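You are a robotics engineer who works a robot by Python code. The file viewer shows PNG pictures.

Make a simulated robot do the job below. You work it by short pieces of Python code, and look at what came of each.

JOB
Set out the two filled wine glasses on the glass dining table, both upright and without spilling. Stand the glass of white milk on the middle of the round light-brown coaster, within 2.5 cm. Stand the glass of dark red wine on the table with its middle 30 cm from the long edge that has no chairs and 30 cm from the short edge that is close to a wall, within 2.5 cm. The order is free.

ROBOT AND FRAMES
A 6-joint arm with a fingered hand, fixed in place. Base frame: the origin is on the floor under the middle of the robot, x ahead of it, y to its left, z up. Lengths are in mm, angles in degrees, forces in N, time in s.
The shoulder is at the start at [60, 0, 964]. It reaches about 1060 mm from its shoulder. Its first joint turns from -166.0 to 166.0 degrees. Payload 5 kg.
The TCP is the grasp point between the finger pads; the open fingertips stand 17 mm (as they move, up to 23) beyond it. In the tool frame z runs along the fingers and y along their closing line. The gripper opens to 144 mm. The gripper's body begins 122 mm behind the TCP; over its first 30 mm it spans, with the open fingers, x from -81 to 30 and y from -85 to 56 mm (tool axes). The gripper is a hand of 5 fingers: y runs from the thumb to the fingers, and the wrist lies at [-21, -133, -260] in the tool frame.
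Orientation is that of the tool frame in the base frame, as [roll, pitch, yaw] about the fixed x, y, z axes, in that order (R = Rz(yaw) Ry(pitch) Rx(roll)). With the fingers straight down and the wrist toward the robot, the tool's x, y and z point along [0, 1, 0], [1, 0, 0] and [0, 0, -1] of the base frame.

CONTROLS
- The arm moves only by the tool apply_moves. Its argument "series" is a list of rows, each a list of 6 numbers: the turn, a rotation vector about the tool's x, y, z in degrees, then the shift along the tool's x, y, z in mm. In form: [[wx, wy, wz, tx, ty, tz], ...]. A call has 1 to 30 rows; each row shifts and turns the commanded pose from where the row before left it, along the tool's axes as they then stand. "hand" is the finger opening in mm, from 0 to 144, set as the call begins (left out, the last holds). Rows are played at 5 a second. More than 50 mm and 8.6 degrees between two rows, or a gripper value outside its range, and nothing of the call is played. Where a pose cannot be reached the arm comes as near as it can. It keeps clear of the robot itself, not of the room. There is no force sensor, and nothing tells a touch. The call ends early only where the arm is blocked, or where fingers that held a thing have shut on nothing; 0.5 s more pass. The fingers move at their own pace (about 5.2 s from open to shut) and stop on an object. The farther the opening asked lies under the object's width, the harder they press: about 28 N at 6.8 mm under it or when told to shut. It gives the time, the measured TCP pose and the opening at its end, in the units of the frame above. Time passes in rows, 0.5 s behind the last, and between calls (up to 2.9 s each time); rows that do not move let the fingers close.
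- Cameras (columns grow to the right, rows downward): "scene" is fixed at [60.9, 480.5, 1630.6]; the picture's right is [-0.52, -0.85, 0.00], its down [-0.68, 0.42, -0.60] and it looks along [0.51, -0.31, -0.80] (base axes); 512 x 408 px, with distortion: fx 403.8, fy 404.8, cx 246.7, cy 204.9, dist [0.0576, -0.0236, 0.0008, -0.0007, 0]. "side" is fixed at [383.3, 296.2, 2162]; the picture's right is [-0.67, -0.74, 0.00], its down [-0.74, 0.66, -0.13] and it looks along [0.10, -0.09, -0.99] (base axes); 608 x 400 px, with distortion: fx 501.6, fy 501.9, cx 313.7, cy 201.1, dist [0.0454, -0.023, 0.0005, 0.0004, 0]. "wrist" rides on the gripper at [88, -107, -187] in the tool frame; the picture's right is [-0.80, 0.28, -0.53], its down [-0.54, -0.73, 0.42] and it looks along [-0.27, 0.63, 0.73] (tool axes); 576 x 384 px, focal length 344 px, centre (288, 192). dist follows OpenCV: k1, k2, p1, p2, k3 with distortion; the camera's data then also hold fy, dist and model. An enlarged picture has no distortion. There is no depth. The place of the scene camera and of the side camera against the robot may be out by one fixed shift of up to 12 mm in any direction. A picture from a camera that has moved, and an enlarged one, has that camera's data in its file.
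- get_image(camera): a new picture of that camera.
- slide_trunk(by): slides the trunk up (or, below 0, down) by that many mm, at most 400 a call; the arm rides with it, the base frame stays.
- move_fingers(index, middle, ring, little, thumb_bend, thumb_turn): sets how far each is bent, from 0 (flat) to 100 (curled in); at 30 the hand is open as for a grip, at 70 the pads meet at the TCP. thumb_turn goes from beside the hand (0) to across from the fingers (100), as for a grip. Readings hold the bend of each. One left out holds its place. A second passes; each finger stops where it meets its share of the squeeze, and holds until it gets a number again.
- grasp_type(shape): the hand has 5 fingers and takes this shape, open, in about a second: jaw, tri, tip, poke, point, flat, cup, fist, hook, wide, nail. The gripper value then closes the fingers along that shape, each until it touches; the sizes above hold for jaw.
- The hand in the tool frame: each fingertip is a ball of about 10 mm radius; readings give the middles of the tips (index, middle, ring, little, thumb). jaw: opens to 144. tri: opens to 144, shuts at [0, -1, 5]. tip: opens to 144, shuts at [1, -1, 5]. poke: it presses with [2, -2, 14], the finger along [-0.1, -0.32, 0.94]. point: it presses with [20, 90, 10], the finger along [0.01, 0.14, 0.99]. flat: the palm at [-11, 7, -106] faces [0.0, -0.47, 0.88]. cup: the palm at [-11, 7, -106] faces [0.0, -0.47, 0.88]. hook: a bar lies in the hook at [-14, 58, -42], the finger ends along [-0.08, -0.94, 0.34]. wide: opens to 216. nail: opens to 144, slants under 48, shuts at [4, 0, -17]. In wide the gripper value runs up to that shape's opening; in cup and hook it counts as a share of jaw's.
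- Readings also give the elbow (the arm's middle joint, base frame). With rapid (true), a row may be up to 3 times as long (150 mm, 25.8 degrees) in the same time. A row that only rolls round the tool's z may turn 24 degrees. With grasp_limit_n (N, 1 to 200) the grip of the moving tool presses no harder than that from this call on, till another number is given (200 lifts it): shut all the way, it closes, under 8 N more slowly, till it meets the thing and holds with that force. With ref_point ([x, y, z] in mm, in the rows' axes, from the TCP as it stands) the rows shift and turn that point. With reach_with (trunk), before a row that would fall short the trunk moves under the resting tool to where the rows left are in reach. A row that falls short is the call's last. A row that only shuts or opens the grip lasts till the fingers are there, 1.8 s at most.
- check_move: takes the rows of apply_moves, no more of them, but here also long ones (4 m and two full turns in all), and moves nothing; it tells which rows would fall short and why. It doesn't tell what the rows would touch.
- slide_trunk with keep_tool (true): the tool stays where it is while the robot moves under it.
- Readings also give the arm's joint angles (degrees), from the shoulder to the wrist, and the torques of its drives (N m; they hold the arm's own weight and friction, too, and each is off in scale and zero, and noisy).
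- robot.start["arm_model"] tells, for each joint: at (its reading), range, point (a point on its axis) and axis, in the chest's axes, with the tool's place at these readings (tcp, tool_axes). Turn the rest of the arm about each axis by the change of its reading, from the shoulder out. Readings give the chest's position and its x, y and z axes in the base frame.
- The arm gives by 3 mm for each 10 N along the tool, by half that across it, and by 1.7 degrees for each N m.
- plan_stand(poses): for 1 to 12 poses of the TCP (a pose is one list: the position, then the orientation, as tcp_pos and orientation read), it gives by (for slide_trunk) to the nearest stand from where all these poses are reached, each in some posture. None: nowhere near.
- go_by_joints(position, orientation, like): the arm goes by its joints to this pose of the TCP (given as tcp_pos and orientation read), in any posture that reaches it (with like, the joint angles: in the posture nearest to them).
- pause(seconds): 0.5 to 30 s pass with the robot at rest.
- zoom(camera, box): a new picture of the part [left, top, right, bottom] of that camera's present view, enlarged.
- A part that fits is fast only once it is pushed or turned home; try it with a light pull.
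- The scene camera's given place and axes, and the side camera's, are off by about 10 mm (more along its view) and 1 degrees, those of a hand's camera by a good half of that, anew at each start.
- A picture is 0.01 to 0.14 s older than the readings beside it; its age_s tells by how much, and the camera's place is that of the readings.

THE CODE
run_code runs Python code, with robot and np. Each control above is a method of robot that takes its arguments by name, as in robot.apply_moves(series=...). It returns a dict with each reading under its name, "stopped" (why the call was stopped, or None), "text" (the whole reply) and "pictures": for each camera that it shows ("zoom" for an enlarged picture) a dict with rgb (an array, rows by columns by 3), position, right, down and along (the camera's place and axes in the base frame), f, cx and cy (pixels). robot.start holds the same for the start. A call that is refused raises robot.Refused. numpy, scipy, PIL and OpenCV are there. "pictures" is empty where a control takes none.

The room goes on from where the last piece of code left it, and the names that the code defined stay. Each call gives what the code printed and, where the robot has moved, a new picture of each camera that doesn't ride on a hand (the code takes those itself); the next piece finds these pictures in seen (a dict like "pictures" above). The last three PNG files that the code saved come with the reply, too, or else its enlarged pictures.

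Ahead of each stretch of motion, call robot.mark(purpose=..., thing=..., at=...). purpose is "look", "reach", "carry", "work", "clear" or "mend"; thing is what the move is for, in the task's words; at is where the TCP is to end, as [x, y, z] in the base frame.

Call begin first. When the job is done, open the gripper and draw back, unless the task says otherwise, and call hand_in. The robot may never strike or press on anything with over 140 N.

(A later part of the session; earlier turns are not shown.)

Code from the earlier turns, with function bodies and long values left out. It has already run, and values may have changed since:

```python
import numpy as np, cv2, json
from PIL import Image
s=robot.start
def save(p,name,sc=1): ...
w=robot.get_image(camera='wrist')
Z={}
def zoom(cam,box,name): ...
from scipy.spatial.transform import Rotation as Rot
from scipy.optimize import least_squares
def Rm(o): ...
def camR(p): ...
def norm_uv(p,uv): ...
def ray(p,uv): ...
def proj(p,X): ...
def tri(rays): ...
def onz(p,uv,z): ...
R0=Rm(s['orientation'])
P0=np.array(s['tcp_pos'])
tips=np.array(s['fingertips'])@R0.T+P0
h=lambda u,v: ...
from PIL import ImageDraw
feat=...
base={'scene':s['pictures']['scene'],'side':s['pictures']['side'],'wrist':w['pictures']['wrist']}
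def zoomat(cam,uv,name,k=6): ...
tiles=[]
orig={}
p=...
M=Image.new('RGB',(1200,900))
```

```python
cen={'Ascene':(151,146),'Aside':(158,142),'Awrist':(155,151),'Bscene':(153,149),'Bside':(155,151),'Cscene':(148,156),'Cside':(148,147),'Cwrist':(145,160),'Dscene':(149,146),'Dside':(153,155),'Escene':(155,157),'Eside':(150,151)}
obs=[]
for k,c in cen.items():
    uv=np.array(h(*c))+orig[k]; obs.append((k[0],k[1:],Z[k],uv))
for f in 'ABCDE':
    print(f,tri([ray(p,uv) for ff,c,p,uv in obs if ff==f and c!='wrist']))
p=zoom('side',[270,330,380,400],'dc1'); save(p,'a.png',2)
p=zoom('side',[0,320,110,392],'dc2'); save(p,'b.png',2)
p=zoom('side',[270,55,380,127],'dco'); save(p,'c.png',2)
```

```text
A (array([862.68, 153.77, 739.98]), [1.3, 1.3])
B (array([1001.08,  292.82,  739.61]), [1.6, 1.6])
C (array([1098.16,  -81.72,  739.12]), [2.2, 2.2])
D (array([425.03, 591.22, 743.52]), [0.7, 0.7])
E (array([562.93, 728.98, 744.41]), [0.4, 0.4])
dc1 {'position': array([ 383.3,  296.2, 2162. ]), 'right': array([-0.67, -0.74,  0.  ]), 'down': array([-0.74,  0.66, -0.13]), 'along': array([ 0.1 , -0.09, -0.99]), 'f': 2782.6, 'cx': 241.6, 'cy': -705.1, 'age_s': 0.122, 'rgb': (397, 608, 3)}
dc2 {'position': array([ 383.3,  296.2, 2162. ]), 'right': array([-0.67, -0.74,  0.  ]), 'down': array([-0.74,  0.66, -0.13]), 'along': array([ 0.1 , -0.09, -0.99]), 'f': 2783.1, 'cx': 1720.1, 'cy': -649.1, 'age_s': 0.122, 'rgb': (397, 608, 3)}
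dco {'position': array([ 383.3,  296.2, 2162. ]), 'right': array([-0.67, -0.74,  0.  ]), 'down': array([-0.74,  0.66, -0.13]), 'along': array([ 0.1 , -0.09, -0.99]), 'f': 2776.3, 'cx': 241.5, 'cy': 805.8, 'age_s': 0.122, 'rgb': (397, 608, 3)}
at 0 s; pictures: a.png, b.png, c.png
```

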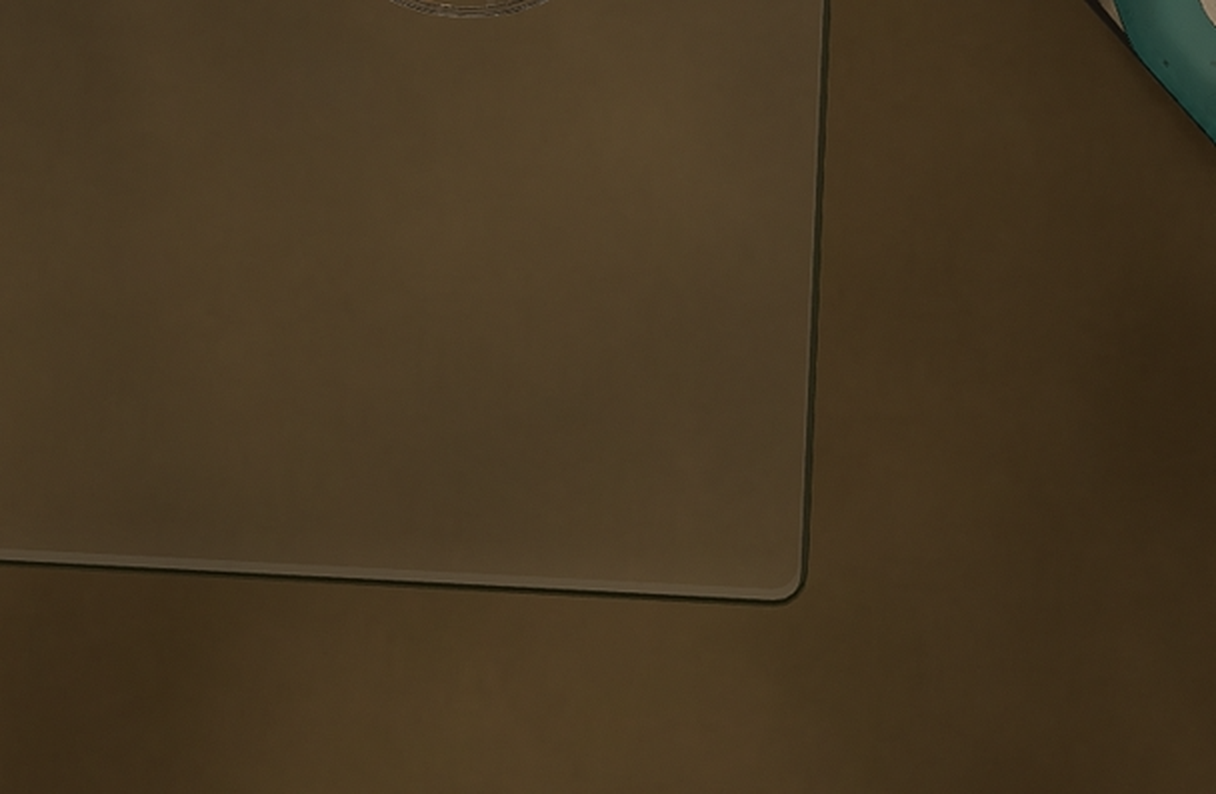

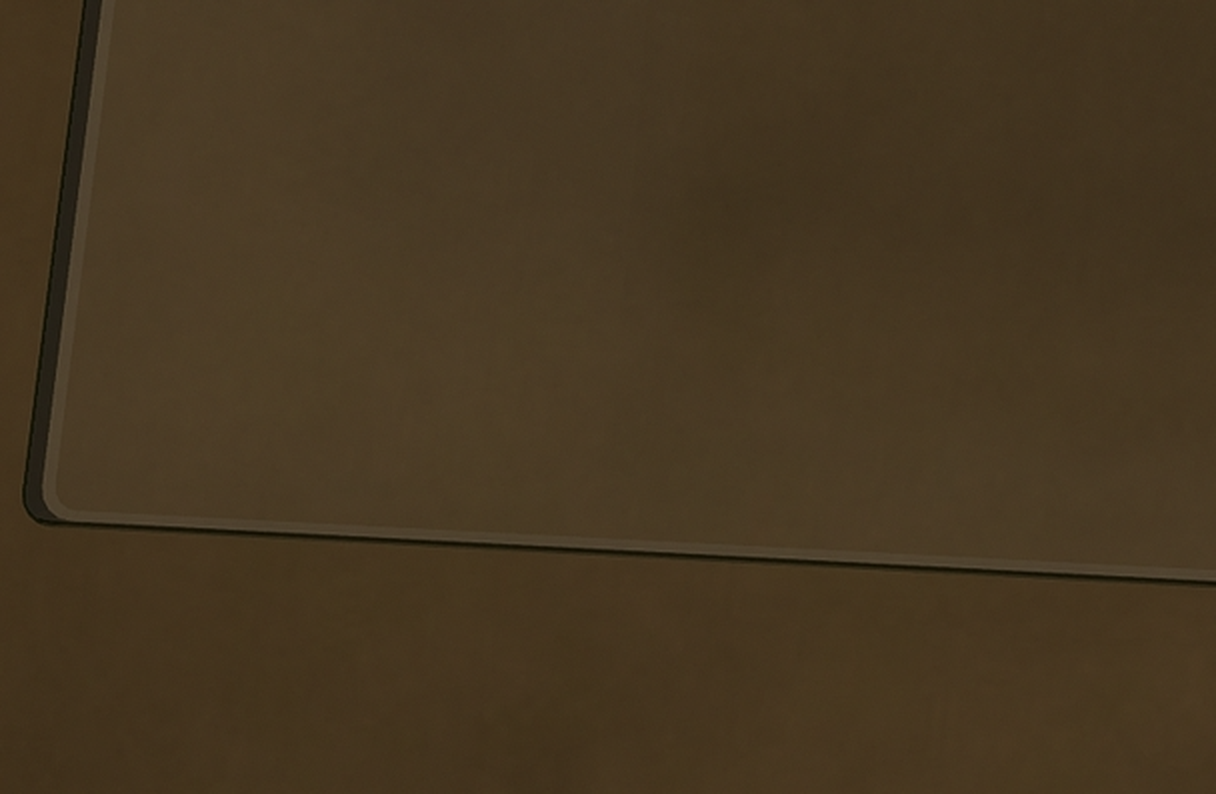

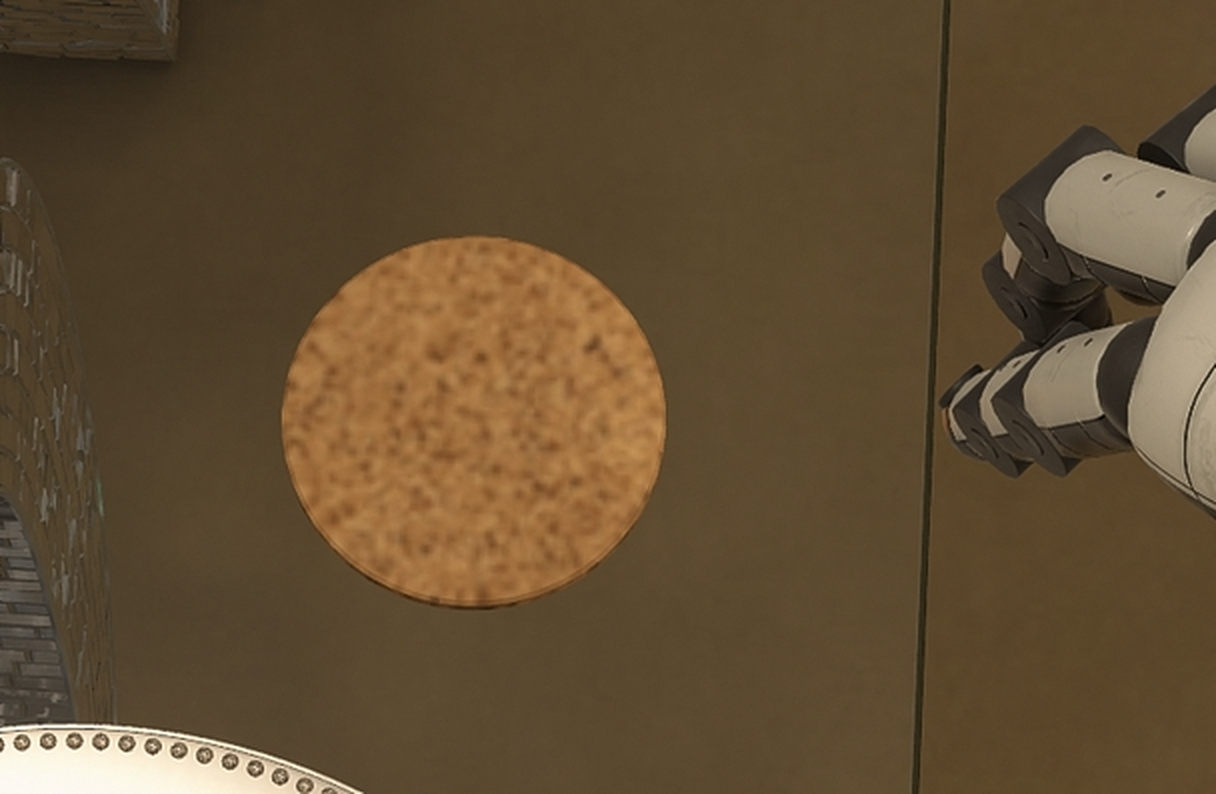

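```python
# generic bundle adjustment
def corr(p,cam,v):
    d=v[cam]; Rc=camR(p)
    R2=Rot.from_rotvec(np.radians(d[:3])).as_matrix()@Rc
    q=dict(p); q['right'],q['down'],q['along']=R2
    q['position']=np.array(p['position'],float)+Rc.T@d[3:]+(v['shift'] if cam!='wrist' else 0)
    return q
def pinp(q,X):
    c=(np.asarray(X,float).reshape(-1,3)-q['position'])@np.array([q['right'],q['down'],q['along']]).T
    return c[:,:2]/c[:,2:]
def hitz(q,n,z):
    d=np.c_[n,np.ones(len(n))]@np.array([q['right'],q['down'],q['along']])
    return q['position']+d*((z-q['position'][2])/d[:,2:])
V={'scene':np.zeros(6),'side':np.zeros(6),'wrist':np.zeros(6),'shift':np.zeros(3),
 'zp':[741.],'zt':[753.],'zc':[758.],'zr':[949.],'rr':[42.],'rf':[36.],'rc':[50.],
 'milk':[380,283.],'wine':[309,368.],'co':[756,-40.],'speck':[750,-70.],'corner':[110,480.],'th':[44.],
 'A':[863,154.],'B':[1001,293.],'C':[1098,-82.],'D':[425,591.],'E':[563,729.]}
V={k:np.array(x,float) for k,x in V.items()}
PT=[];CI=[];LN=[]
def addpt(cam,p,uv,fn,sig): PT.append((cam,p,norm_uv(p,uv)[0],fn,sig/p['f']))
def addci(cam,p,uvs,c,z,r,sig=.4): CI.append((cam,p,norm_uv(p,[h(*u) for u in uvs]),c,z,r,sig))
def addln(cam,p,uvs,which,sig=1.0): LN.append((cam,p,norm_uv(p,[h(*u) for u in uvs]),which,sig))
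for f,cam,p,uv in obs: addpt(cam,p,uv,(lambda v,f=f:np.r_[v[f],v['zp']]),1.0)
for cam,n,uv in [('scene','sc',(578,357)),('side','dco',(593,344)),('wrist','wh',(339,415))]:
    addpt(cam,Z[n],h(*uv),lambda v:np.r_[v['speck'],v['zc']],1.0)
for cam,n,i,uv,sg in [('scene','sh',0,(202,332),2),('scene','sh',1,(277,303),2),('scene','sh',2,(352,254),2),('scene','sh',4,(662,706),2),
   ('wrist','wh',0,(667,349),3),('wrist','wh',1,(778,434),3),('wrist','wh',2,(907,493),3),('side','dh',0,(340,248),3),('side','dh',4,(677,567),3)]:
    addpt(cam,Z[n],h(*uv),(lambda v,X=tips[i].copy():X),sg)
addci('scene',Z['sg'],[(434,180),(674,187),(555,77),(555,289),(470,257),(640,257)],'milk','zr','rr')
addci('scene',Z['sg'],[(309,480),(571,478),(445,354),(440,606)],'wine','zr','rr')
addci('side',Z['dg'],[(468,230),(732,230),(600,97),(600,362)],'milk','zr','rr')
addci('side',Z['dg'],[(418,585),(683,585),(551,450),(551,720)],'wine','zr','rr')
addci('scene',Z['sg'],[(646,415),(575,495),(628,467),(625,362)],'milk','zt','rf',1)
addci('scene',Z['sg'],[(370,682),(558,678),(463,768),(400,746),(530,742)],'wine','zt','rf',1)
addci('side',Z['dg'],[(555,436),(490,459),(625,465)],'wine','zt','rf',1)
addci('scene',Z['sc'],[(220,403),(651,408),(432,253),(437,561)],'co','zc','rc')
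addci('side',Z['dco'],[(281,420),(666,418),(474,236),(474,603)],'co','zc','rc')
addci('wrist',Z['wh'],[(90,305),(394,375),(210,194),(275,489)],'co','zc','rc')
addln('side',Z['dc1'],[(830,10),(807,570)],'long');addln('side',Z['dco'],[(950,10),(920,785)],'long')
addln('scene',Z['sg'],[(837,5),(678,812)],'long',2);addln('scene',Z['sc'],[(1015,110),(881,812)],'long',2)
addln('wrist',Z['wh'],[(185,762),(1000,535)],'long',3)
addln('side',Z['dc1'],[(5,564),(770,604)],'short');addln('side',Z['dc2'],[(60,525),(1210,585)],'short')
def axes(v):
    t=np.radians(v['th'][0]); return np.array([np.cos(t),np.sin(t)]),np.array([np.sin(t),-np.cos(t)])
EX=[]
def resid(v,verbose=False):
    r=[]
    for cam in ['scene','side']: r+=list(v[cam]/np.array([.7,.7,.7,7,7,10]))
    r+=list(v['wrist']/np.array([.45,.45,.45,3.5,3.5,5])); r+=list(v['shift']/6)
    r.append((v['zc'][0]-v['zt'][0]-5)/2)
    for cam,p,n,fn,sg in PT:
        e=(pinp(corr(p,cam,v),fn(v))[0]-n)/sg; r+=list(e)
        if verbose: print('pt',cam,e)
    for cam,p,n,c,z,rr,sg in CI:
        X=hitz(corr(p,cam,v),n,v[z][0]); e=(np.linalg.norm(X[:,:2]-v[c],axis=1)-v[rr][0])/sg; r+=list(e)
        if verbose: print('ci',cam,c,z,e)
    a,b=axes(v)
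    for cam,p,n,wh,sg in LN:
        X=hitz(corr(p,cam,v),n,v['zt'][0]-3); e=(X[:,:2]-v['corner'])@(a if wh=='long' else b)/sg; r+=list(e)
        if verbose: print('ln',cam,wh,e)
    for f in EX: r+=list(np.atleast_1d(f(v)))
    return np.array(r)
def solve(verbose=False):
    global V
    ks=list(V); ix=np.cumsum([0]+[len(V[k]) for k in ks])
    un=lambda x:{k:x[ix[i]:ix[i+1]] for i,k in enumerate(ks)}
    o=least_squares(lambda x:resid(un(x)),np.concatenate([V[k] for k in ks]),loss='soft_l1',f_scale=2,x_scale='jac')
    V=un(o.x); sd=un(np.sqrt(np.diag(np.linalg.pinv(o.jac.T@o.jac))))
    print('cost',o.cost,len(o.fun))
    for k in ks: print(k,V[k],'+-',sd[k])
    if verbose: resid(V,True)
solve(True)
a_,b_=axes(V); print('target',V['corner']+300*a_+300*b_)
```

```text
cost 15.45279580745118 126
scene [-0.17  0.68  0.12 -0.01 -0.24 -2.06] +- [0.11 0.18 0.21 4.37 4.23 5.34]
side [ 0.11  0.43  0.11  0.22  2.24 -0.87] +- [0.15 0.16 0.25 4.39 4.52 6.41]
wrist [-0.43 -0.25  0.42 -2.97 -2.19 -7.23] +- [0.21 0.18 0.22 1.11 1.3  2.56]
shift [-1.6   1.16  0.79] +- [4.36 4.36 4.88]
zp [755.12] +- [4.13]
zt [768.44] +- [3.59]
zc [773.51] +- [3.43]
zr [962.01] +- [2.26]
rr [40.87] +- [0.28]
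rf [35.9] +- [0.43]
rc [49.84] +- [0.35]
milk [380.68 293.15] +- [1.95 2.23]
wine [309.7  377.52] +- [2.33 2.79]
co [756.38 -22.63] +- [2.55 1.72]
speck [750.92 -58.95] +- [2.52 1.85]
corner [105.12 454.29] +- [3.29 3.87]
th [45.28] +- [0.26]
A [860.59 169.53] +- [3.6  1.93]
B [997.79 307.86] +- [4.75 2.63]
C [1094.4   -62.06] +- [5. 3.]
D [425.3  600.87] +- [3.16 3.99]
E [562.39 739.33] +- [3.96 4.81]
pt scene [-0.13 -0.09]
pt side [-0.03  0.25]
pt wrist [0.12 0.07]
pt scene [-0.17 -0.17]
pt side [0.18 0.06]
pt scene [0.28 0.17]
pt side [-0.09  0.01]
pt wrist [ 0.06 -0.17]
pt scene [0.1 0.1]
pt side [-0.15 -0.08]
pt scene [0.28 0.04]
pt side [-0.34  0.11]
pt scene [-0.15  1.05]
pt side [-0.46 -0.27]
pt wrist [0.82 0.33]
pt scene [0.3  0.69]
pt scene [ 0.41 -0.62]
pt scene [-1.45 -0.97]
pt scene [0.87 0.59]
pt wrist [-0.71  0.69]
pt wrist [0.49 0.03]
pt wrist [-0.06 -1.23]
pt side [0.01 0.5 ]
pt side [-0.35  0.15]
ci scene milk zr [ 0.15 -0.67 -0.43 -0.16 -1.18 -0.32]
ci scene wine zr [-0.24 -0.07 -0.66  0.07]
ci side milk zr [0.89 1.11 0.28 0.84]
ci side wine zr [ 0.28  0.07  0.29 -0.22]
ci scene milk zt [ 0.27 -0.22  0.86 -0.32]
ci scene wine zt [-0.14  0.   -0.63 -0.04  0.38]
ci side wine zt [-0.22  0.44 -0.34]
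ci scene co zc [0.16 0.6  0.24 0.93]
ci side co zc [ 0.9  -0.04 -0.99 -0.85]
ci wrist co zc [-1.05 -0.21  0.06  0.16]
ln side long [-0.07  0.12]
ln side long [-0.35 -0.55]
ln scene long [ 0.39 -0.04]
ln scene long [0.91 0.17]
ln wrist long [ 0.48 -0.01]
ln side short [0.03 0.03]
ln side short [-0.04 -0.02]
target [529.38 456.39]
at 0 s; pictures: none, as the robot has not moved
```

```python
p=zoom('scene',[210,240,290,322],'sm'); save(p,'a.png',2)
q=corr(p,'scene',V)
im=Image.fromarray(p['rgb']).resize((1024,820),Image.LANCZOS); d=ImageDraw.Draw(im)
t=np.linspace(0,2*np.pi,80)
def circ(d,q,c,z,r,col,sc=2):
    X=np.c_[c[0]+r*np.cos(t),c[1]+r*np.sin(t),np.full(len(t),z)]
    uv=(proj(q,X)+.5)*sc-.5
    for u in uv: d.ellipse([u[0]-1,u[1]-1,u[0]+1,u[1]+1],fill=col)
zt=V['zt'][0]
for hh,r,col in [(193.6,41,'red'),(165,39,'lime'),(140,36,'blue'),(120,32,'magenta'),(100,22,'cyan'),(0,36,'red')]:
    circ(d,q,V['milk'],zt+hh,r,col)
im.save('b.png')
p=zoom('scene',[190,290,270,375],'sw'); save(p,'c.png',2)
```

```text
sm {'position': array([  60.9,  480.5, 1630.6]), 'right': array([-0.52, -0.85,  0.  ]), 'down': array([-0.68,  0.42, -0.6 ]), 'along': array([ 0.51, -0.31, -0.8 ]), 'f': 2036.2, 'cx': 239.2, 'cy': -176.5, 'age_s': 0.105, 'rgb': (410, 512, 3)}
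sw {'position': array([  60.9,  480.5, 1630.6]), 'right': array([-0.52, -0.85,  0.  ]), 'down': array([-0.68,  0.42, -0.6 ]), 'along': array([ 0.51, -0.31, -0.8 ]), 'f': 1982.4, 'cx': 337.5, 'cy': -414.9, 'age_s': 0.105, 'rgb': (410, 512, 3)}
at 0 s; pictures: a.png, b.png, c.png
```

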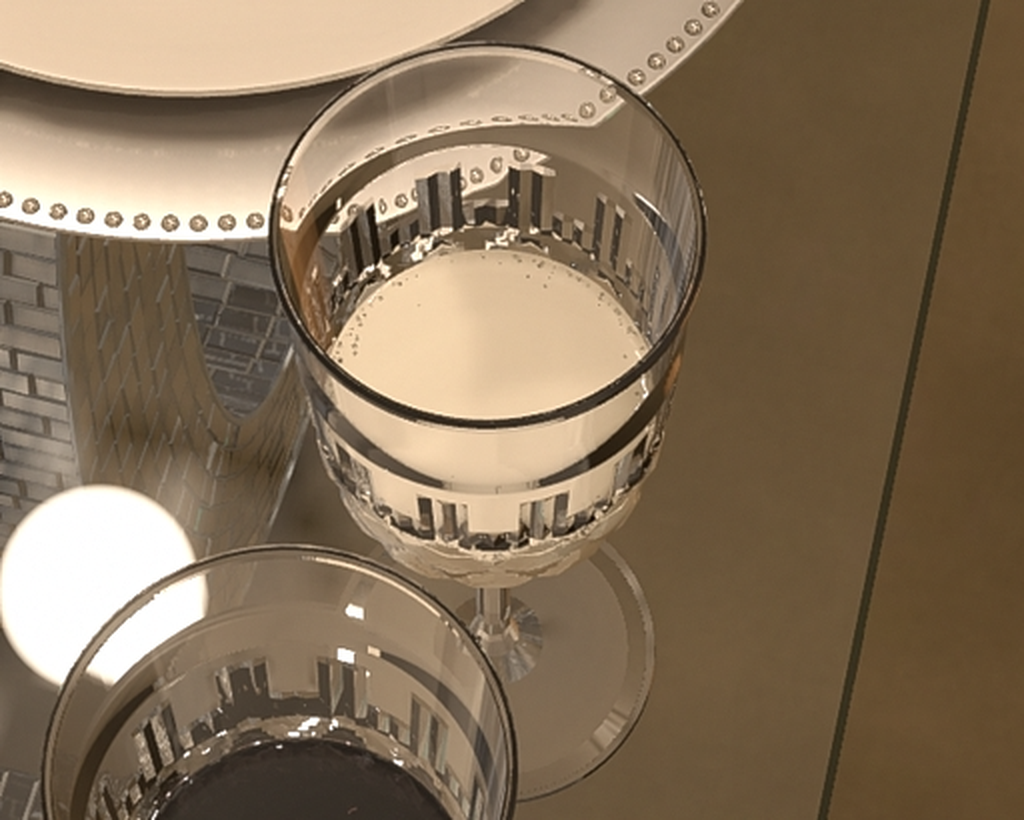

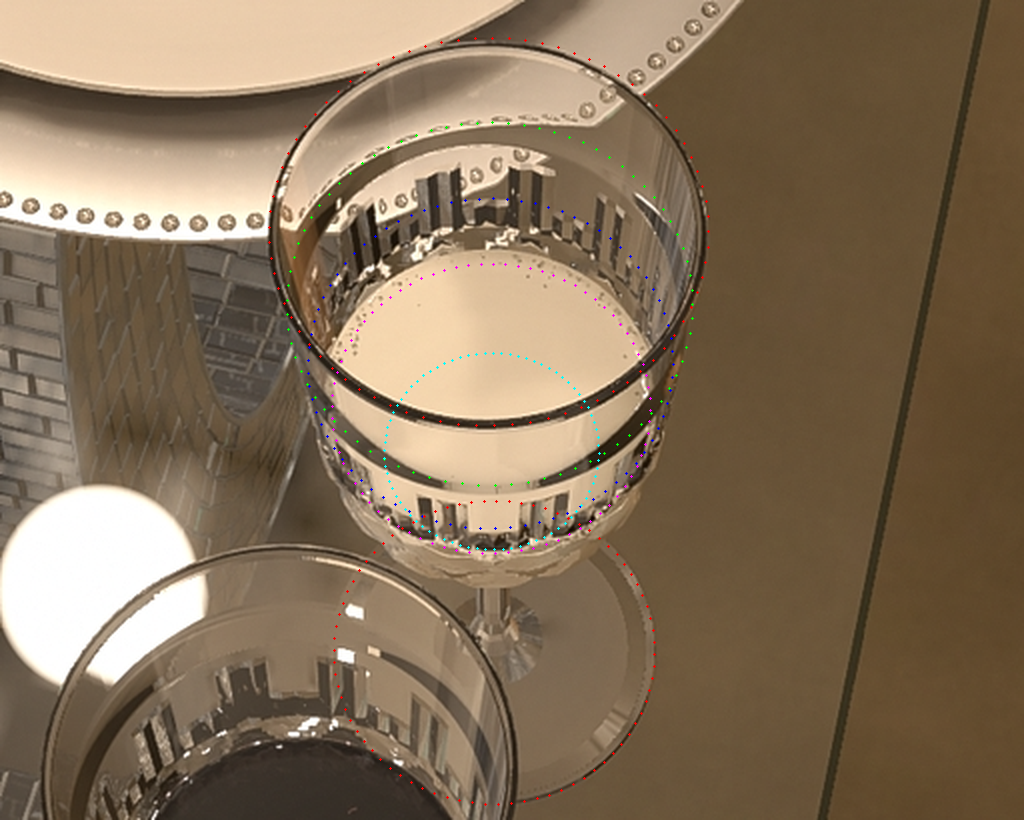

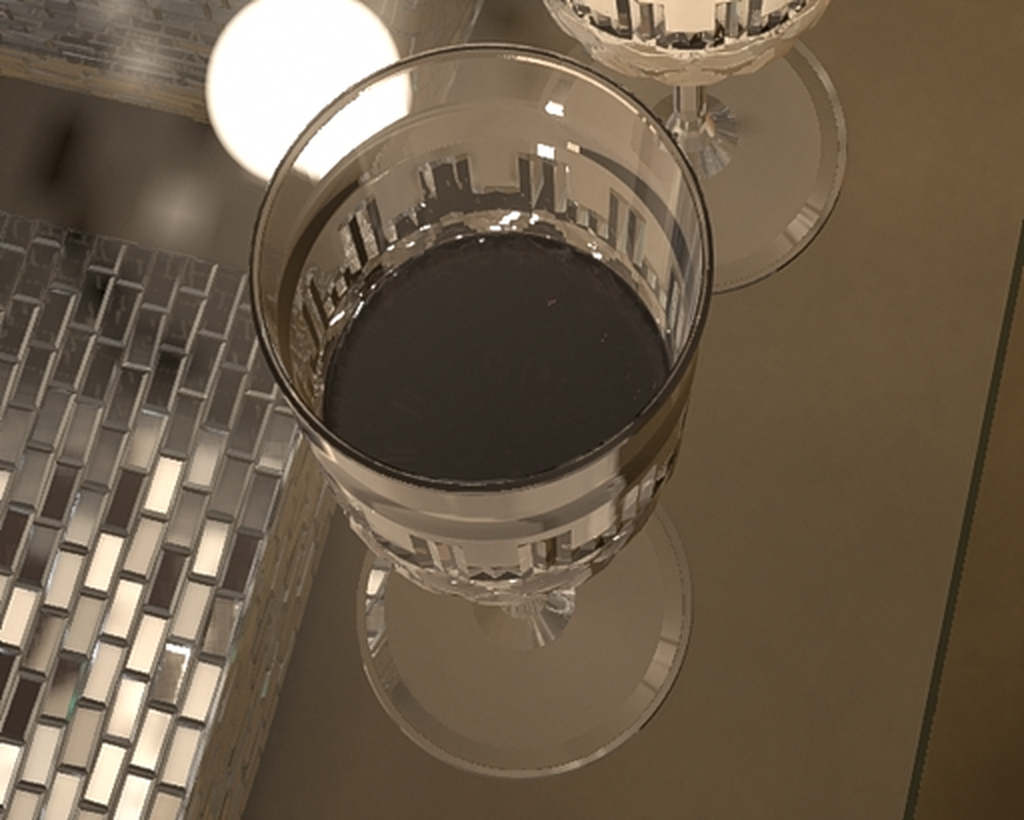

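```python
from scipy.spatial.transform import Slerp
from scipy.interpolate import CubicSpline, PchipInterpolator
am=s['arm_model']; q0=np.array(am['at']); AX=np.array(am['axis']); PN=np.array(am['point']); RG=np.array(am['range'])
def fk(q,chest):
    R=np.eye(3);T=np.zeros(3);pts=[]
    for i in range(7):
        pts.append(R@PN[i]+T+chest)
        if i==2: continue
        Ri=Rot.from_rotvec(AX[i]/np.linalg.norm(AX[i])*np.radians(q[i]-q0[i])).as_matrix()
        T=T+R@(PN[i]-Ri@PN[i]);R=R@Ri
    return R@np.array(am['tcp'])+T+chest,R@np.array(am['tool_axes']).T,np.array(pts)
def ik(P,R,q,chest):
    idx=[0,1,3,4,5,6]
    def f(x):
        qq=np.zeros(7);qq[idx]=x;p,r,_=fk(qq,chest)
        return np.r_[p-P,300*Rot.from_matrix(r@R.T).as_rotvec()]
    o=least_squares(f,np.array(q)[idx]);qq=np.zeros(7);qq[idx]=o.x
    return qq,np.linalg.norm(o.fun)
def Rside(psi):
    c,s_=np.cos(np.radians(psi)),np.sin(np.radians(psi))
    return np.array([[0,0,1],[s_,-c,0],[c,s_,0]],float).T
def rows_of(P,R,poses):
    out=[]
    for p,r in poses:
        out.append([float(x) for x in np.r_[np.degrees(Rot.from_matrix(R.T@r).as_rotvec()),R.T@(p-P)]]);P,R=p,r
    return out
def ease(n,ramp=0.3):
    tt=np.linspace(0,1,2001); v=np.minimum(1,np.minimum(tt,1-tt)/ramp); v=0.5-0.5*np.cos(np.pi*v)
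    c=np.cumsum(v);c=(c-c[0])/(c[-1]-c[0]); return np.interp(np.arange(1,n+1)/n,tt,c)
def sim(poses,st,step=2):
    q=np.array(st['joint angles']);ch=np.array(st['chest position'])
    for i,(p,r) in enumerate(poses):
        q,e=ik(p,r,q,ch);pts=fk(q,ch)[2]
        if i%step==0 or i==len(poses)-1: print(i,p.round(),q.round(),round(e,1),'elb',pts[3].round(),'wr',pts[5].round())
    return {'joint angles':q,'chest position':ch}
def stats(rows):
    r=np.array(rows);print(len(r),'rows; max turn',np.linalg.norm(r[:,:3],axis=1).max().round(1),'max shift',np.linalg.norm(r[:,3:],axis=1).max().round(1))
zg=V['zt'][0]+152
Rm1=Rside(122); Pg=np.r_[V['milk'],zg]; Ppre=Pg-115*Rm1[:,2]+[0,0,8]
u=ease(18);sl=Slerp([0,1],Rot.from_matrix([R0,Rm1]))
poses=[(P0+(Ppre-P0)*k,sl(k).as_matrix()) for k in u]
st=sim(poses,s);rows1=rows_of(P0,R0,poses);stats(rows1)
for nm,xy,psi in [('milk',V['milk'],122),('co',V['co'],95),('co',V['co'],80),('wine',V['wine'],135),('tg',[529,456],100)]:
    print(nm,psi,end=' ');st=sim([(np.r_[xy,zg],Rside(psi))],st)
print(robot.check_move(series=rows1)['text'])
# plate height
sc=corr(base['scene'],'scene',V);sd=corr(base['side'],'side',V)
g=lambda u,v:((u+.5)/2.5-.5,(v+.5)/2.5-.5)
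for nm,A,B in [('plate',[(421,522),(679,518),(550,417),(550,624)],[(568,445),(808,445),(688,325),(688,564)]),('charger',[(391,535),(711,528),(552,403),(545,660)],[(541,447),(838,447),(690,300),(690,595)])]:
    def f(x):
        return np.concatenate([np.linalg.norm(hitz(c,norm_uv(c,[g(*k) for k in L]),x[2])[:,:2]-x[:2],axis=1)-x[3] for c,L in [(sc,A),(sd,B)]])
    o=least_squares(f,[630,230,790,150]);print(nm,o.x,o.fun)
```

```text
0 [ 535.  -55. 1023.] [ 13. -16.   0. 116.  -2.  52. -32.] 0.0 elb [   1.   13. 1315.] wr [ 402.  -78. 1283.]
2 [ 531.  -43. 1018.] [ 14. -16.   0. 116.   3.  54. -37.] 0.0 elb [   6.   13. 1316.] wr [ 403.  -88. 1278.]
4 [ 518.  -10. 1006.] [ 18. -13.   0. 117.  15.  62. -48.] 0.0 elb [  22.   12. 1318.] wr [ 410. -113. 1258.]
6 [503.  30. 991.] [ 21.  -8.   0. 118.  25.  72. -59.] 0.0 elb [  49.    4. 1320.] wr [ 422. -138. 1217.]
8 [488.  70. 976.] [ 22.  -2.   0. 121.  33.  81. -68.] 0.0 elb [  83.  -10. 1319.] wr [ 435. -153. 1159.]
10 [474. 110. 961.] [ 22.   5.   0. 123.  39.  91. -78.] 0.0 elb [ 127.  -27. 1313.] wr [ 448. -153. 1087.]
12 [459. 150. 946.] [ 19.  15.   0. 125.  43. 101. -88.] 0.0 elb [ 182.  -42. 1297.] wr [ 459. -137. 1006.]
14 [446. 183. 933.] [ 15.  24.   0. 126.  45. 110. -98.] 0.0 elb [ 234.  -48. 1272.] wr [ 465. -110.  936.]
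16 [442. 195. 929.] [  13.   28.    0.  126.   45.  114. -102.] 0.0 elb [ 255.  -47. 1259.] wr [466. -96. 908.]
17 [442. 196. 928.] [  13.   28.    0.  126.   45.  115. -102.] 0.0 elb [ 256.  -47. 1258.] wr [466. -96. 907.]
18 rows; max turn 7.5 max shift 22.6
milk 122 0 [381. 293. 920.] [  -0.   23.    0.  138.   61.  107. -105.] 0.0 elb [ 235.    0. 1275.] wr [405.   2. 899.]
co 95 0 [756. -23. 920.] [ 27.  56.   0.  74.  61. 104. -72.] 0.0 elb [ 342. -141. 1132.] wr [ 646. -294.  899.]
co 80 0 [756. -23. 920.] [ 26.  46.   0.  93.  79.  91. -78.] 0.0 elb [ 312. -124. 1184.] wr [ 580. -256.  899.]
wine 135 0 [310. 378. 920.] [ -16.   24.    0.  137.   65.  106. -104.] 0.0 elb [ 232.   50. 1272.] wr [399.  99. 899.]
tg 100 0 [529. 456. 920.] [-25.  30.   0. 125. 115.  83. -98.] 0.0 elb [ 250.   87. 1252.] wr [443. 177. 899.]
every row is in reach
fingertips at the last pose, as now bent (base frame): [[508.0, 243.0, 938.0], [508.0, 244.0, 913.0], [512.0, 240.0, 890.0], [523.0, 216.0, 868.0], [369.0, 154.0, 929.0]]
plate [641.25 221.46 799.15 133.35] [ 0.13 -0.28  0.39  0.52 -1.03 -0.65  0.54  0.37]
charger [640.25 221.26 788.53 165.89] [ 0.48  0.13 -0.04  0.   -0.88 -0.56  0.51  0.36]
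at 0 s; pictures: scene, side
```

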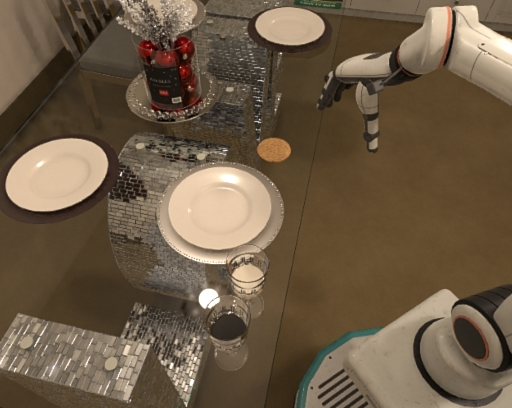

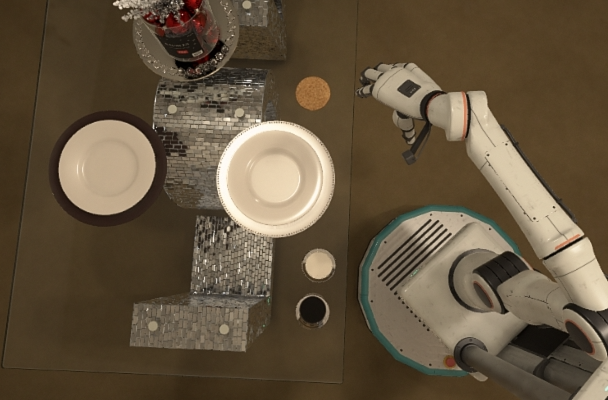

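```python
robot.mark(purpose='reach',thing='glass of white milk',at=[float(x) for x in Pg])
r=robot.grasp_type(shape='tri');print(r['text'])
r=robot.apply_moves(series=rows1,hand=128);print(r['text'])
Pc,Rc=poses[-1]
def err(r):
    print('pos err',np.array(r['tcp_pos'])-Pc,'rot err',np.degrees(Rot.from_matrix(Rm(r['orientation'])@Rc.T).as_rotvec()))
err(r)
w1=robot.get_image(camera='wrist')['pictures']['wrist'];save(w1,'a.png',2);r1=r
```

```text
clock: 0.9
tcp_pos: [535.3, -56.1, 1023.2]
orientation: [179.9, 0.0, 89.9]
finger_gap: 141.9
shape: tri
bend: [31.0, 30.0, 94.0, 93.0, 31.0, 97.0]
fingertips: [[12.2, 81.4, 5.3], [-12.9, 82.2, 5.8], [-36.0, -9.4, -76.4], [-52.1, -13.4, -80.1], [0.0, -83.2, 3.0]]
joint angles: [12.7, -16.1, 0.0, 115.8, -2.9, 51.8, -31.5]
joint torques: [0.36, -15.51, 1.24, -19.24, 0.45, -1.4, -0.06]
elbow: [2.3, 10.4, 1313.6]
trunk travel left (down, up): [-373.0, 217.0]
chest position: [1.1, -0.5, 964.1]
chest axes: [[1.0, 0.0, -0.0004], [0.0, 1.0, -0.0003], [0.0004, 0.0003, 1.0]]
clock: 5.5
tcp_pos: [443.0, 196.6, 929.6]
orientation: [-109.2, -89.8, 51.0]
finger_gap: 127.5
shape: tri
bend: [35.0, 34.0, 95.0, 96.0, 35.0, 98.0]
fingertips: [[13.5, 74.2, 5.9], [-11.8, 74.5, 6.2], [-35.4, -10.7, -78.5], [-51.6, -12.6, -87.7], [-0.7, -75.2, 4.4]]
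joint angles: [13.3, 27.7, 0.0, 126.0, 44.9, 114.5, -101.6]
joint torques: [0.65, -25.56, 1.25, -9.69, 1.67, 2.88, -0.23]
elbow: [250.3, -42.8, 1256.9]
joints allow a turn about the tool's z of: [140.0, -40.0]
trunk travel left (down, up): [-373.0, 217.0]
chest position: [1.7, -0.5, 964.1]
chest axes: [[1.0, 0.0, -0.0009], [0.0, 1.0, -0.0003], [0.0009, 0.0003, 1.0]]
pos err [1.38 0.98 1.16] rot err [-0.16  0.13 -0.2 ]
at 6 s; pictures: scene, side, a.png
```

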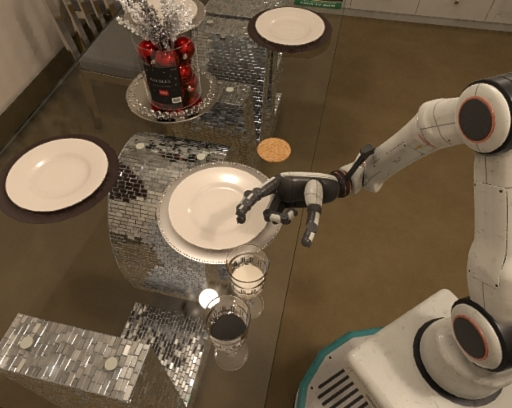

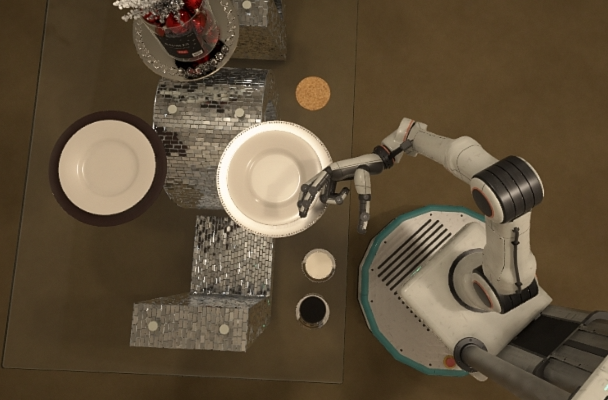

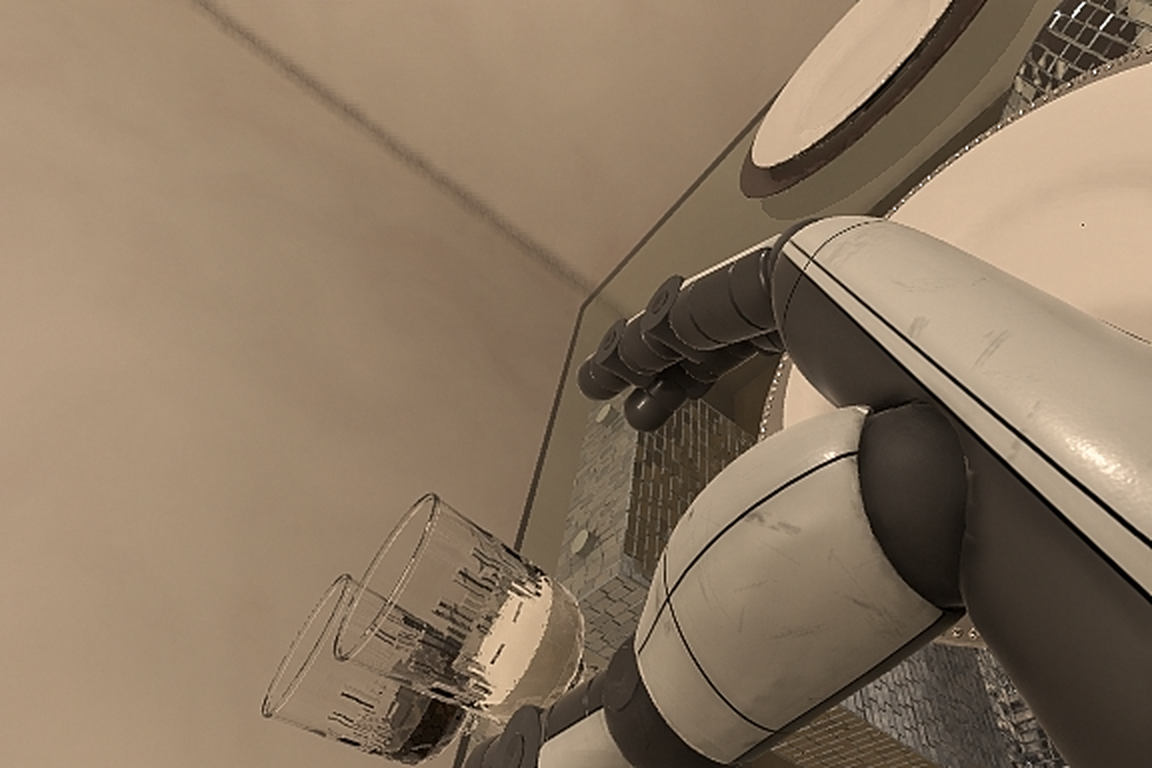

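```python
def tipsof(r): return np.array(r['fingertips'])@Rm(r['orientation']).T+np.array(r['tcp_pos'])
def overlay(p,cam,name,r=None,extra=[]):
    q=corr(p,cam,V);H,W=p['rgb'].shape[:2]
    im=Image.fromarray(p['rgb']).resize((W*2,H*2),Image.LANCZOS); d=ImageDraw.Draw(im)
    for c,z,rr,col in extra: circ(d,q,c,z,rr,col)
    if r is not None:
        for X in tipsof(r)[[0,1,4]]:
            u=(proj(q,X)[0]+.5)*2-.5; rad=2*p['f']*10/((X-q['position'])@q['along'])
            for a in t[::3]:
                x,y=u+rad*np.array([np.cos(a),np.sin(a)]); d.ellipse([x-1,y-1,x+1,y+1],fill='lime')
            print(cam,'tip',u,round(rad))
    im.save(name)
def zoom(cam,box,name):
    Z[name]=robot.zoom(camera=cam,box=box)['pictures']['zoom'];return Z[name]
ex=[(V['milk'],V['zr'][0],V['rr'][0],'red'),(V['wine'],V['zr'][0],V['rr'][0],'red'),(V['D'],V['zp'][0],12.5,'blue'),(V['E'],V['zp'][0],12.5,'blue')]
overlay(zoom('wrist',[110,195,390,384],'w1g'),'wrist','a.png',r,ex)
overlay(zoom('scene',[225,170,335,258],'s1h'),'scene','b.png',r)
overlay(zoom('side',[270,150,400,240],'d1h'),'side','c.png',r)
```

```text
wrist tip [773.49 -38.72] 50
wrist tip [868.84  28.86] 48
wrist tip [567.64 790.11] 74
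scene tip [132.13 389.96] 44
scene tip [133.28 454.77] 43
scene tip [739.92 671.09] 46
side tip [311.79 557.11] 36
side tip [313.63 567.31] 35
side tip [828.76 706.13] 36
at 6 s; pictures: a.png, b.png, c.png
```

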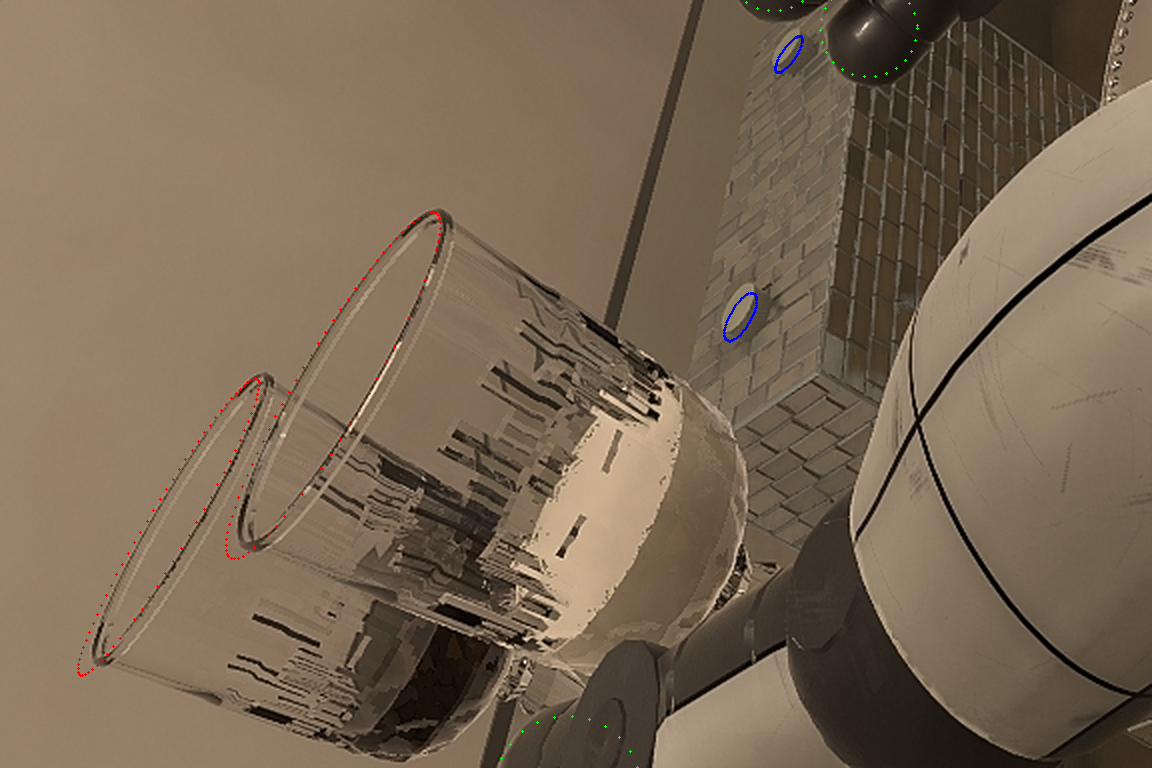

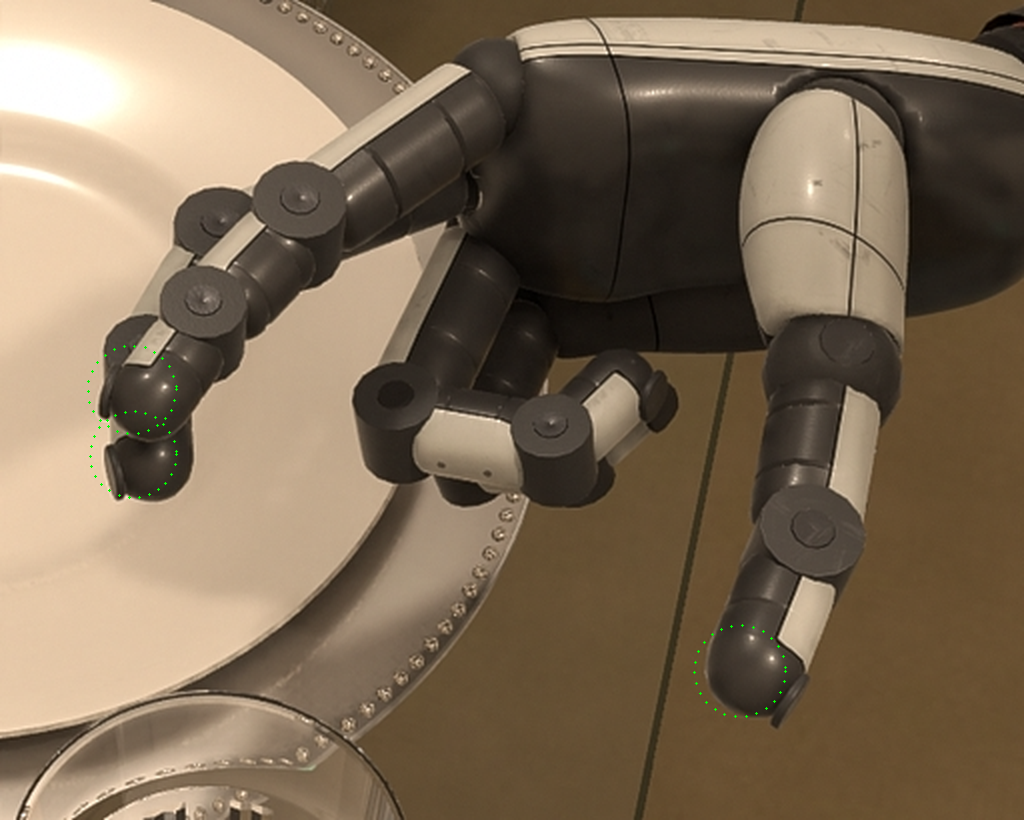

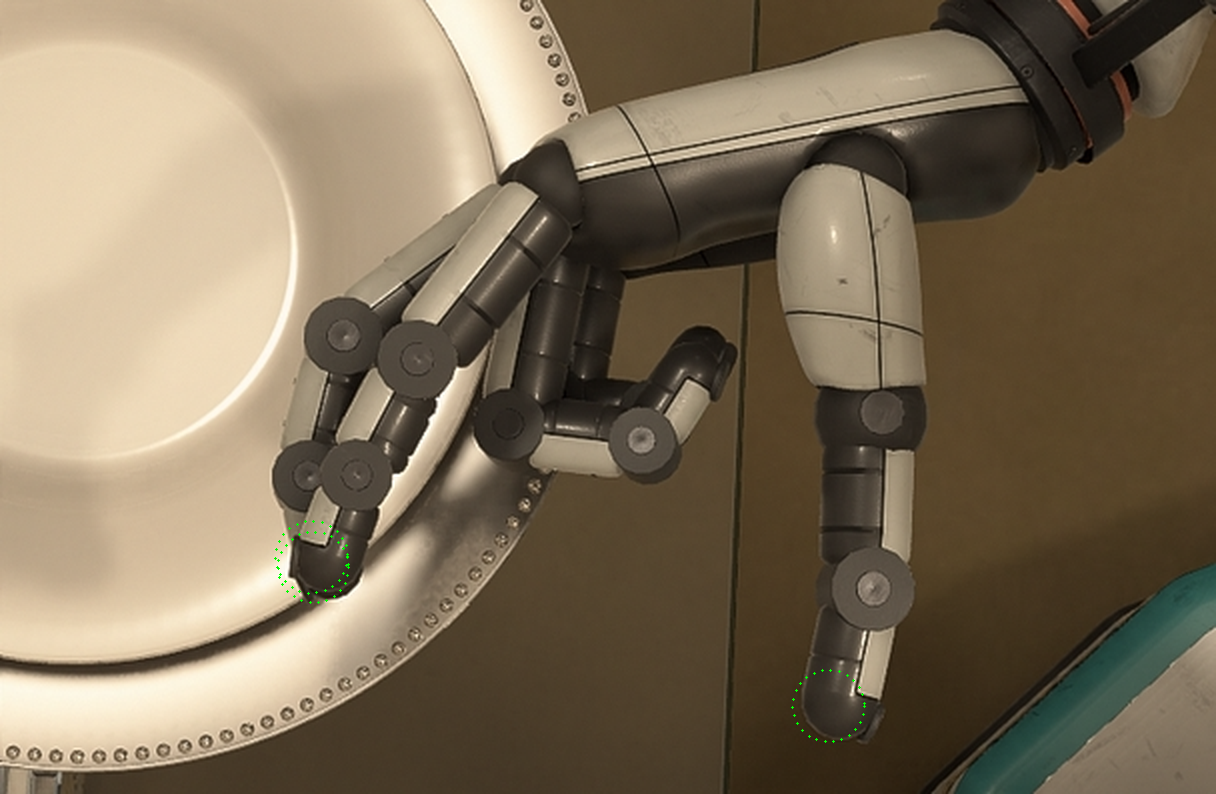

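```python
T1=tipsof(r1)
for cam,n,i,uv,sg in [('scene','s1h',0,(152,396),2),('scene','s1h',1,(149,457),2),('scene','s1h',4,(753,668),2),('side','d1h',0,(328,561),2),('side','d1h',4,(838,704),2),('wrist','w1g',1,(876,37),3)]:
    addpt(cam,Z[n],h(*uv),(lambda v,X=T1[i].copy():X),sg)
addpt('wrist',Z['w1g'],h(740,309),lambda v:np.r_[v['D'],v['zp']],1.5)
addpt('wrist',Z['w1g'],h(788,46),lambda v:np.r_[v['E'],v['zp']],1.5)
tt=np.linspace(0,2*np.pi,361)
def addcim(cam,p,uvs,c,z,rr,sig):
    n=norm_uv(p,[h(*u) for u in uvs])
    def f(v):
        X=np.c_[v[c][0]+v[rr][0]*np.cos(tt),v[c][1]+v[rr][0]*np.sin(tt),np.full(len(tt),v[z][0])]
        U=pinp(corr(p,cam,v),X);out=[]
        for k in n:
            i=np.argmin(np.linalg.norm((U[1:]+U[:-1])/2-k,axis=1));e=U[i+1]-U[i];e/=np.linalg.norm(e)
            out.append((e[0]*(k-U[i])[1]-e[1]*(k-U[i])[0])*p['f']/sig)
        return out
    EX.append(f)
addcim('wrist',Z['w1g'],[(441,208),(250,551),(340,322),(398,365)],'milk','zr','rr',1.5)
addcim('wrist',Z['w1g'],[(266,373),(98,666),(168,492),(207,520)],'wine','zr','rr',1.5)
solve()
a_,b_=axes(V); print('target',V['corner']+300*a_+300*b_)
overlay(Z['w1g'],'wrist','a.png',None,[(V['milk'],V['zt'][0]+hh,rr,col) for hh,rr,col in [(V['zr'][0]-V['zt'][0],V['rr'][0],'red'),(165,38.5,'lime'),(140,37,'blue'),(115,35,'magenta'),(95,27,'cyan')]])
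```

```text
cost 23.383937647081467 150
scene [-0.22  0.52 -0.21 -2.77  1.09 -4.46] +- [0.09 0.1  0.07 4.02 4.05 4.85]
side [ 0.13  0.4  -0.24 -0.8   0.64 -5.84] +- [0.14 0.14 0.07 4.34 4.4  5.04]
wrist [-0.35 -0.5   0.15 -4.46 -3.33 -7.86] +- [0.12 0.13 0.11 0.9  0.91 1.14]
shift [-0.46  3.61  2.78] +- [4.1  4.21 4.7 ]
zp [754.34] +- [1.65]
zt [766.69] +- [1.84]
zc [772.17] +- [1.5]
zr [960.88] +- [0.67]
rr [41.15] +- [0.14]
rf [36.07] +- [0.35]
rc [50.14] +- [0.19]
milk [382.98 296.38] +- [0.52 0.62]
wine [312.04 381.8 ] +- [0.61 0.78]
co [758.89 -23.36] +- [1.26 0.94]
speck [753.16 -59.87] +- [1.29 1.06]
corner [106.59 460.4 ] +- [1.29 1.41]
th [44.94] +- [0.08]
A [864.53 169.2 ] +- [1.54 0.89]
B [1003.59  307.55] +- [2.06 1.  ]
C [1098.47  -65.  ] +- [2.35 1.39]
D [429.55 605.78] +- [0.87 1.43]
E [568.38 744.17] +- [1.15 1.86]
target [530.85 459.94]
at 6 s; pictures: a.png
```

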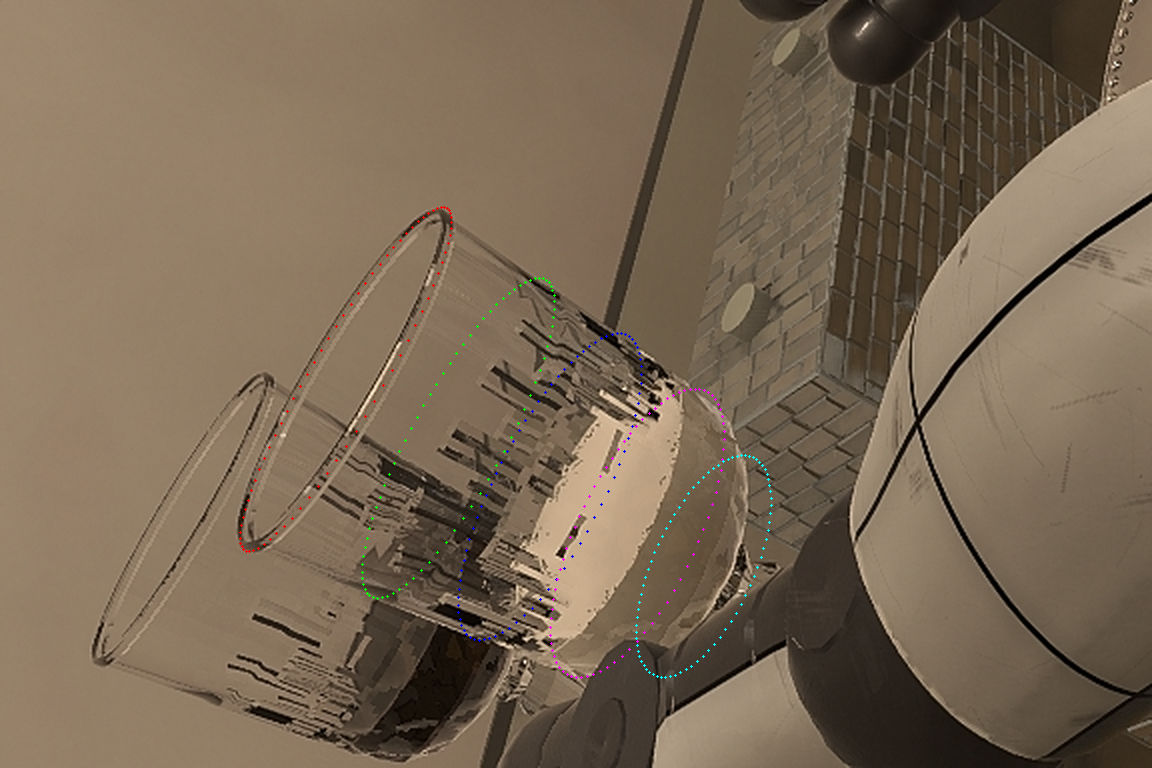

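```python
def play(poses,**kw):
    global Pc,Rc,r
    rows=rows_of(Pc,Rc,poses);stats(rows)
    r=robot.apply_moves(series=rows,**kw);Pc,Rc=poses[-1];print(r['text']);err(r);return r
def line(P,R,n,ramp=.4):
    sl=Slerp([0,1],Rot.from_matrix([Rc,R]));return [(Pc+(P-Pc)*k,sl(min(k,1)).as_matrix()) for k in ease(n,ramp)]
zg=V['zt'][0]+155
Pg=np.r_[V['milk'],zg]-5*Rm1[:,2]
bias=np.array([1.0,0.8,1.0])
robot.mark(purpose='reach',thing='glass of white milk',at=[float(x) for x in Pg])
play(line(Pg-bias,Rm1,8),hand=108)
overlay(zoom('side',[265,215,375,335],'d2h'),'side','a.png',r,[(V['milk'],V['zr'][0],V['rr'][0],'red')])
overlay(zoom('scene',[195,230,305,330],'s2h'),'scene','b.png',r,[(V['milk'],V['zr'][0],V['rr'][0],'red')])
```

```text
8 rows; max turn 0.0 max shift 23.2
clock: 7.6
tcp_pos: [384.0, 293.0, 922.1]
orientation: [-109.2, -89.8, 51.0]
finger_gap: 109.6
shape: tri
bend: [40.0, 40.0, 95.0, 96.0, 39.0, 99.0]
fingertips: [[12.0, 64.1, 6.1], [-11.7, 64.6, 6.0], [-34.7, -10.1, -79.7], [-51.1, -11.2, -88.0], [-0.3, -64.8, 5.6]]
joint angles: [0.0, 22.8, 0.0, 137.7, 60.8, 106.9, -104.5]
joint torques: [0.92, -22.85, 0.12, -8.59, 1.13, 2.91, -0.21]
elbow: [231.1, -0.3, 1273.4]
joints allow a turn about the tool's z of: [160.0, -40.0]
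trunk travel left (down, up): [-373.0, 217.0]
chest position: [1.5, -0.2, 964.0]
chest axes: [[1.0, 0.0, -0.0008], [0.0, 1.0, -0.0006], [0.0008, 0.0006, 1.0]]
pos err [-0.63  1.66  1.41] rot err [-0.16  0.13 -0.2 ]
side tip [434.  292.1] 27
side tip [435.99 292.42] 27
side tip [769.67 387.25] 27
scene tip [254.29 228.28] 42
scene tip [259.25 275.46] 41
scene tip [742.29 469.03] 43
at 8 s; pictures: scene, side, a.png, b.png
```

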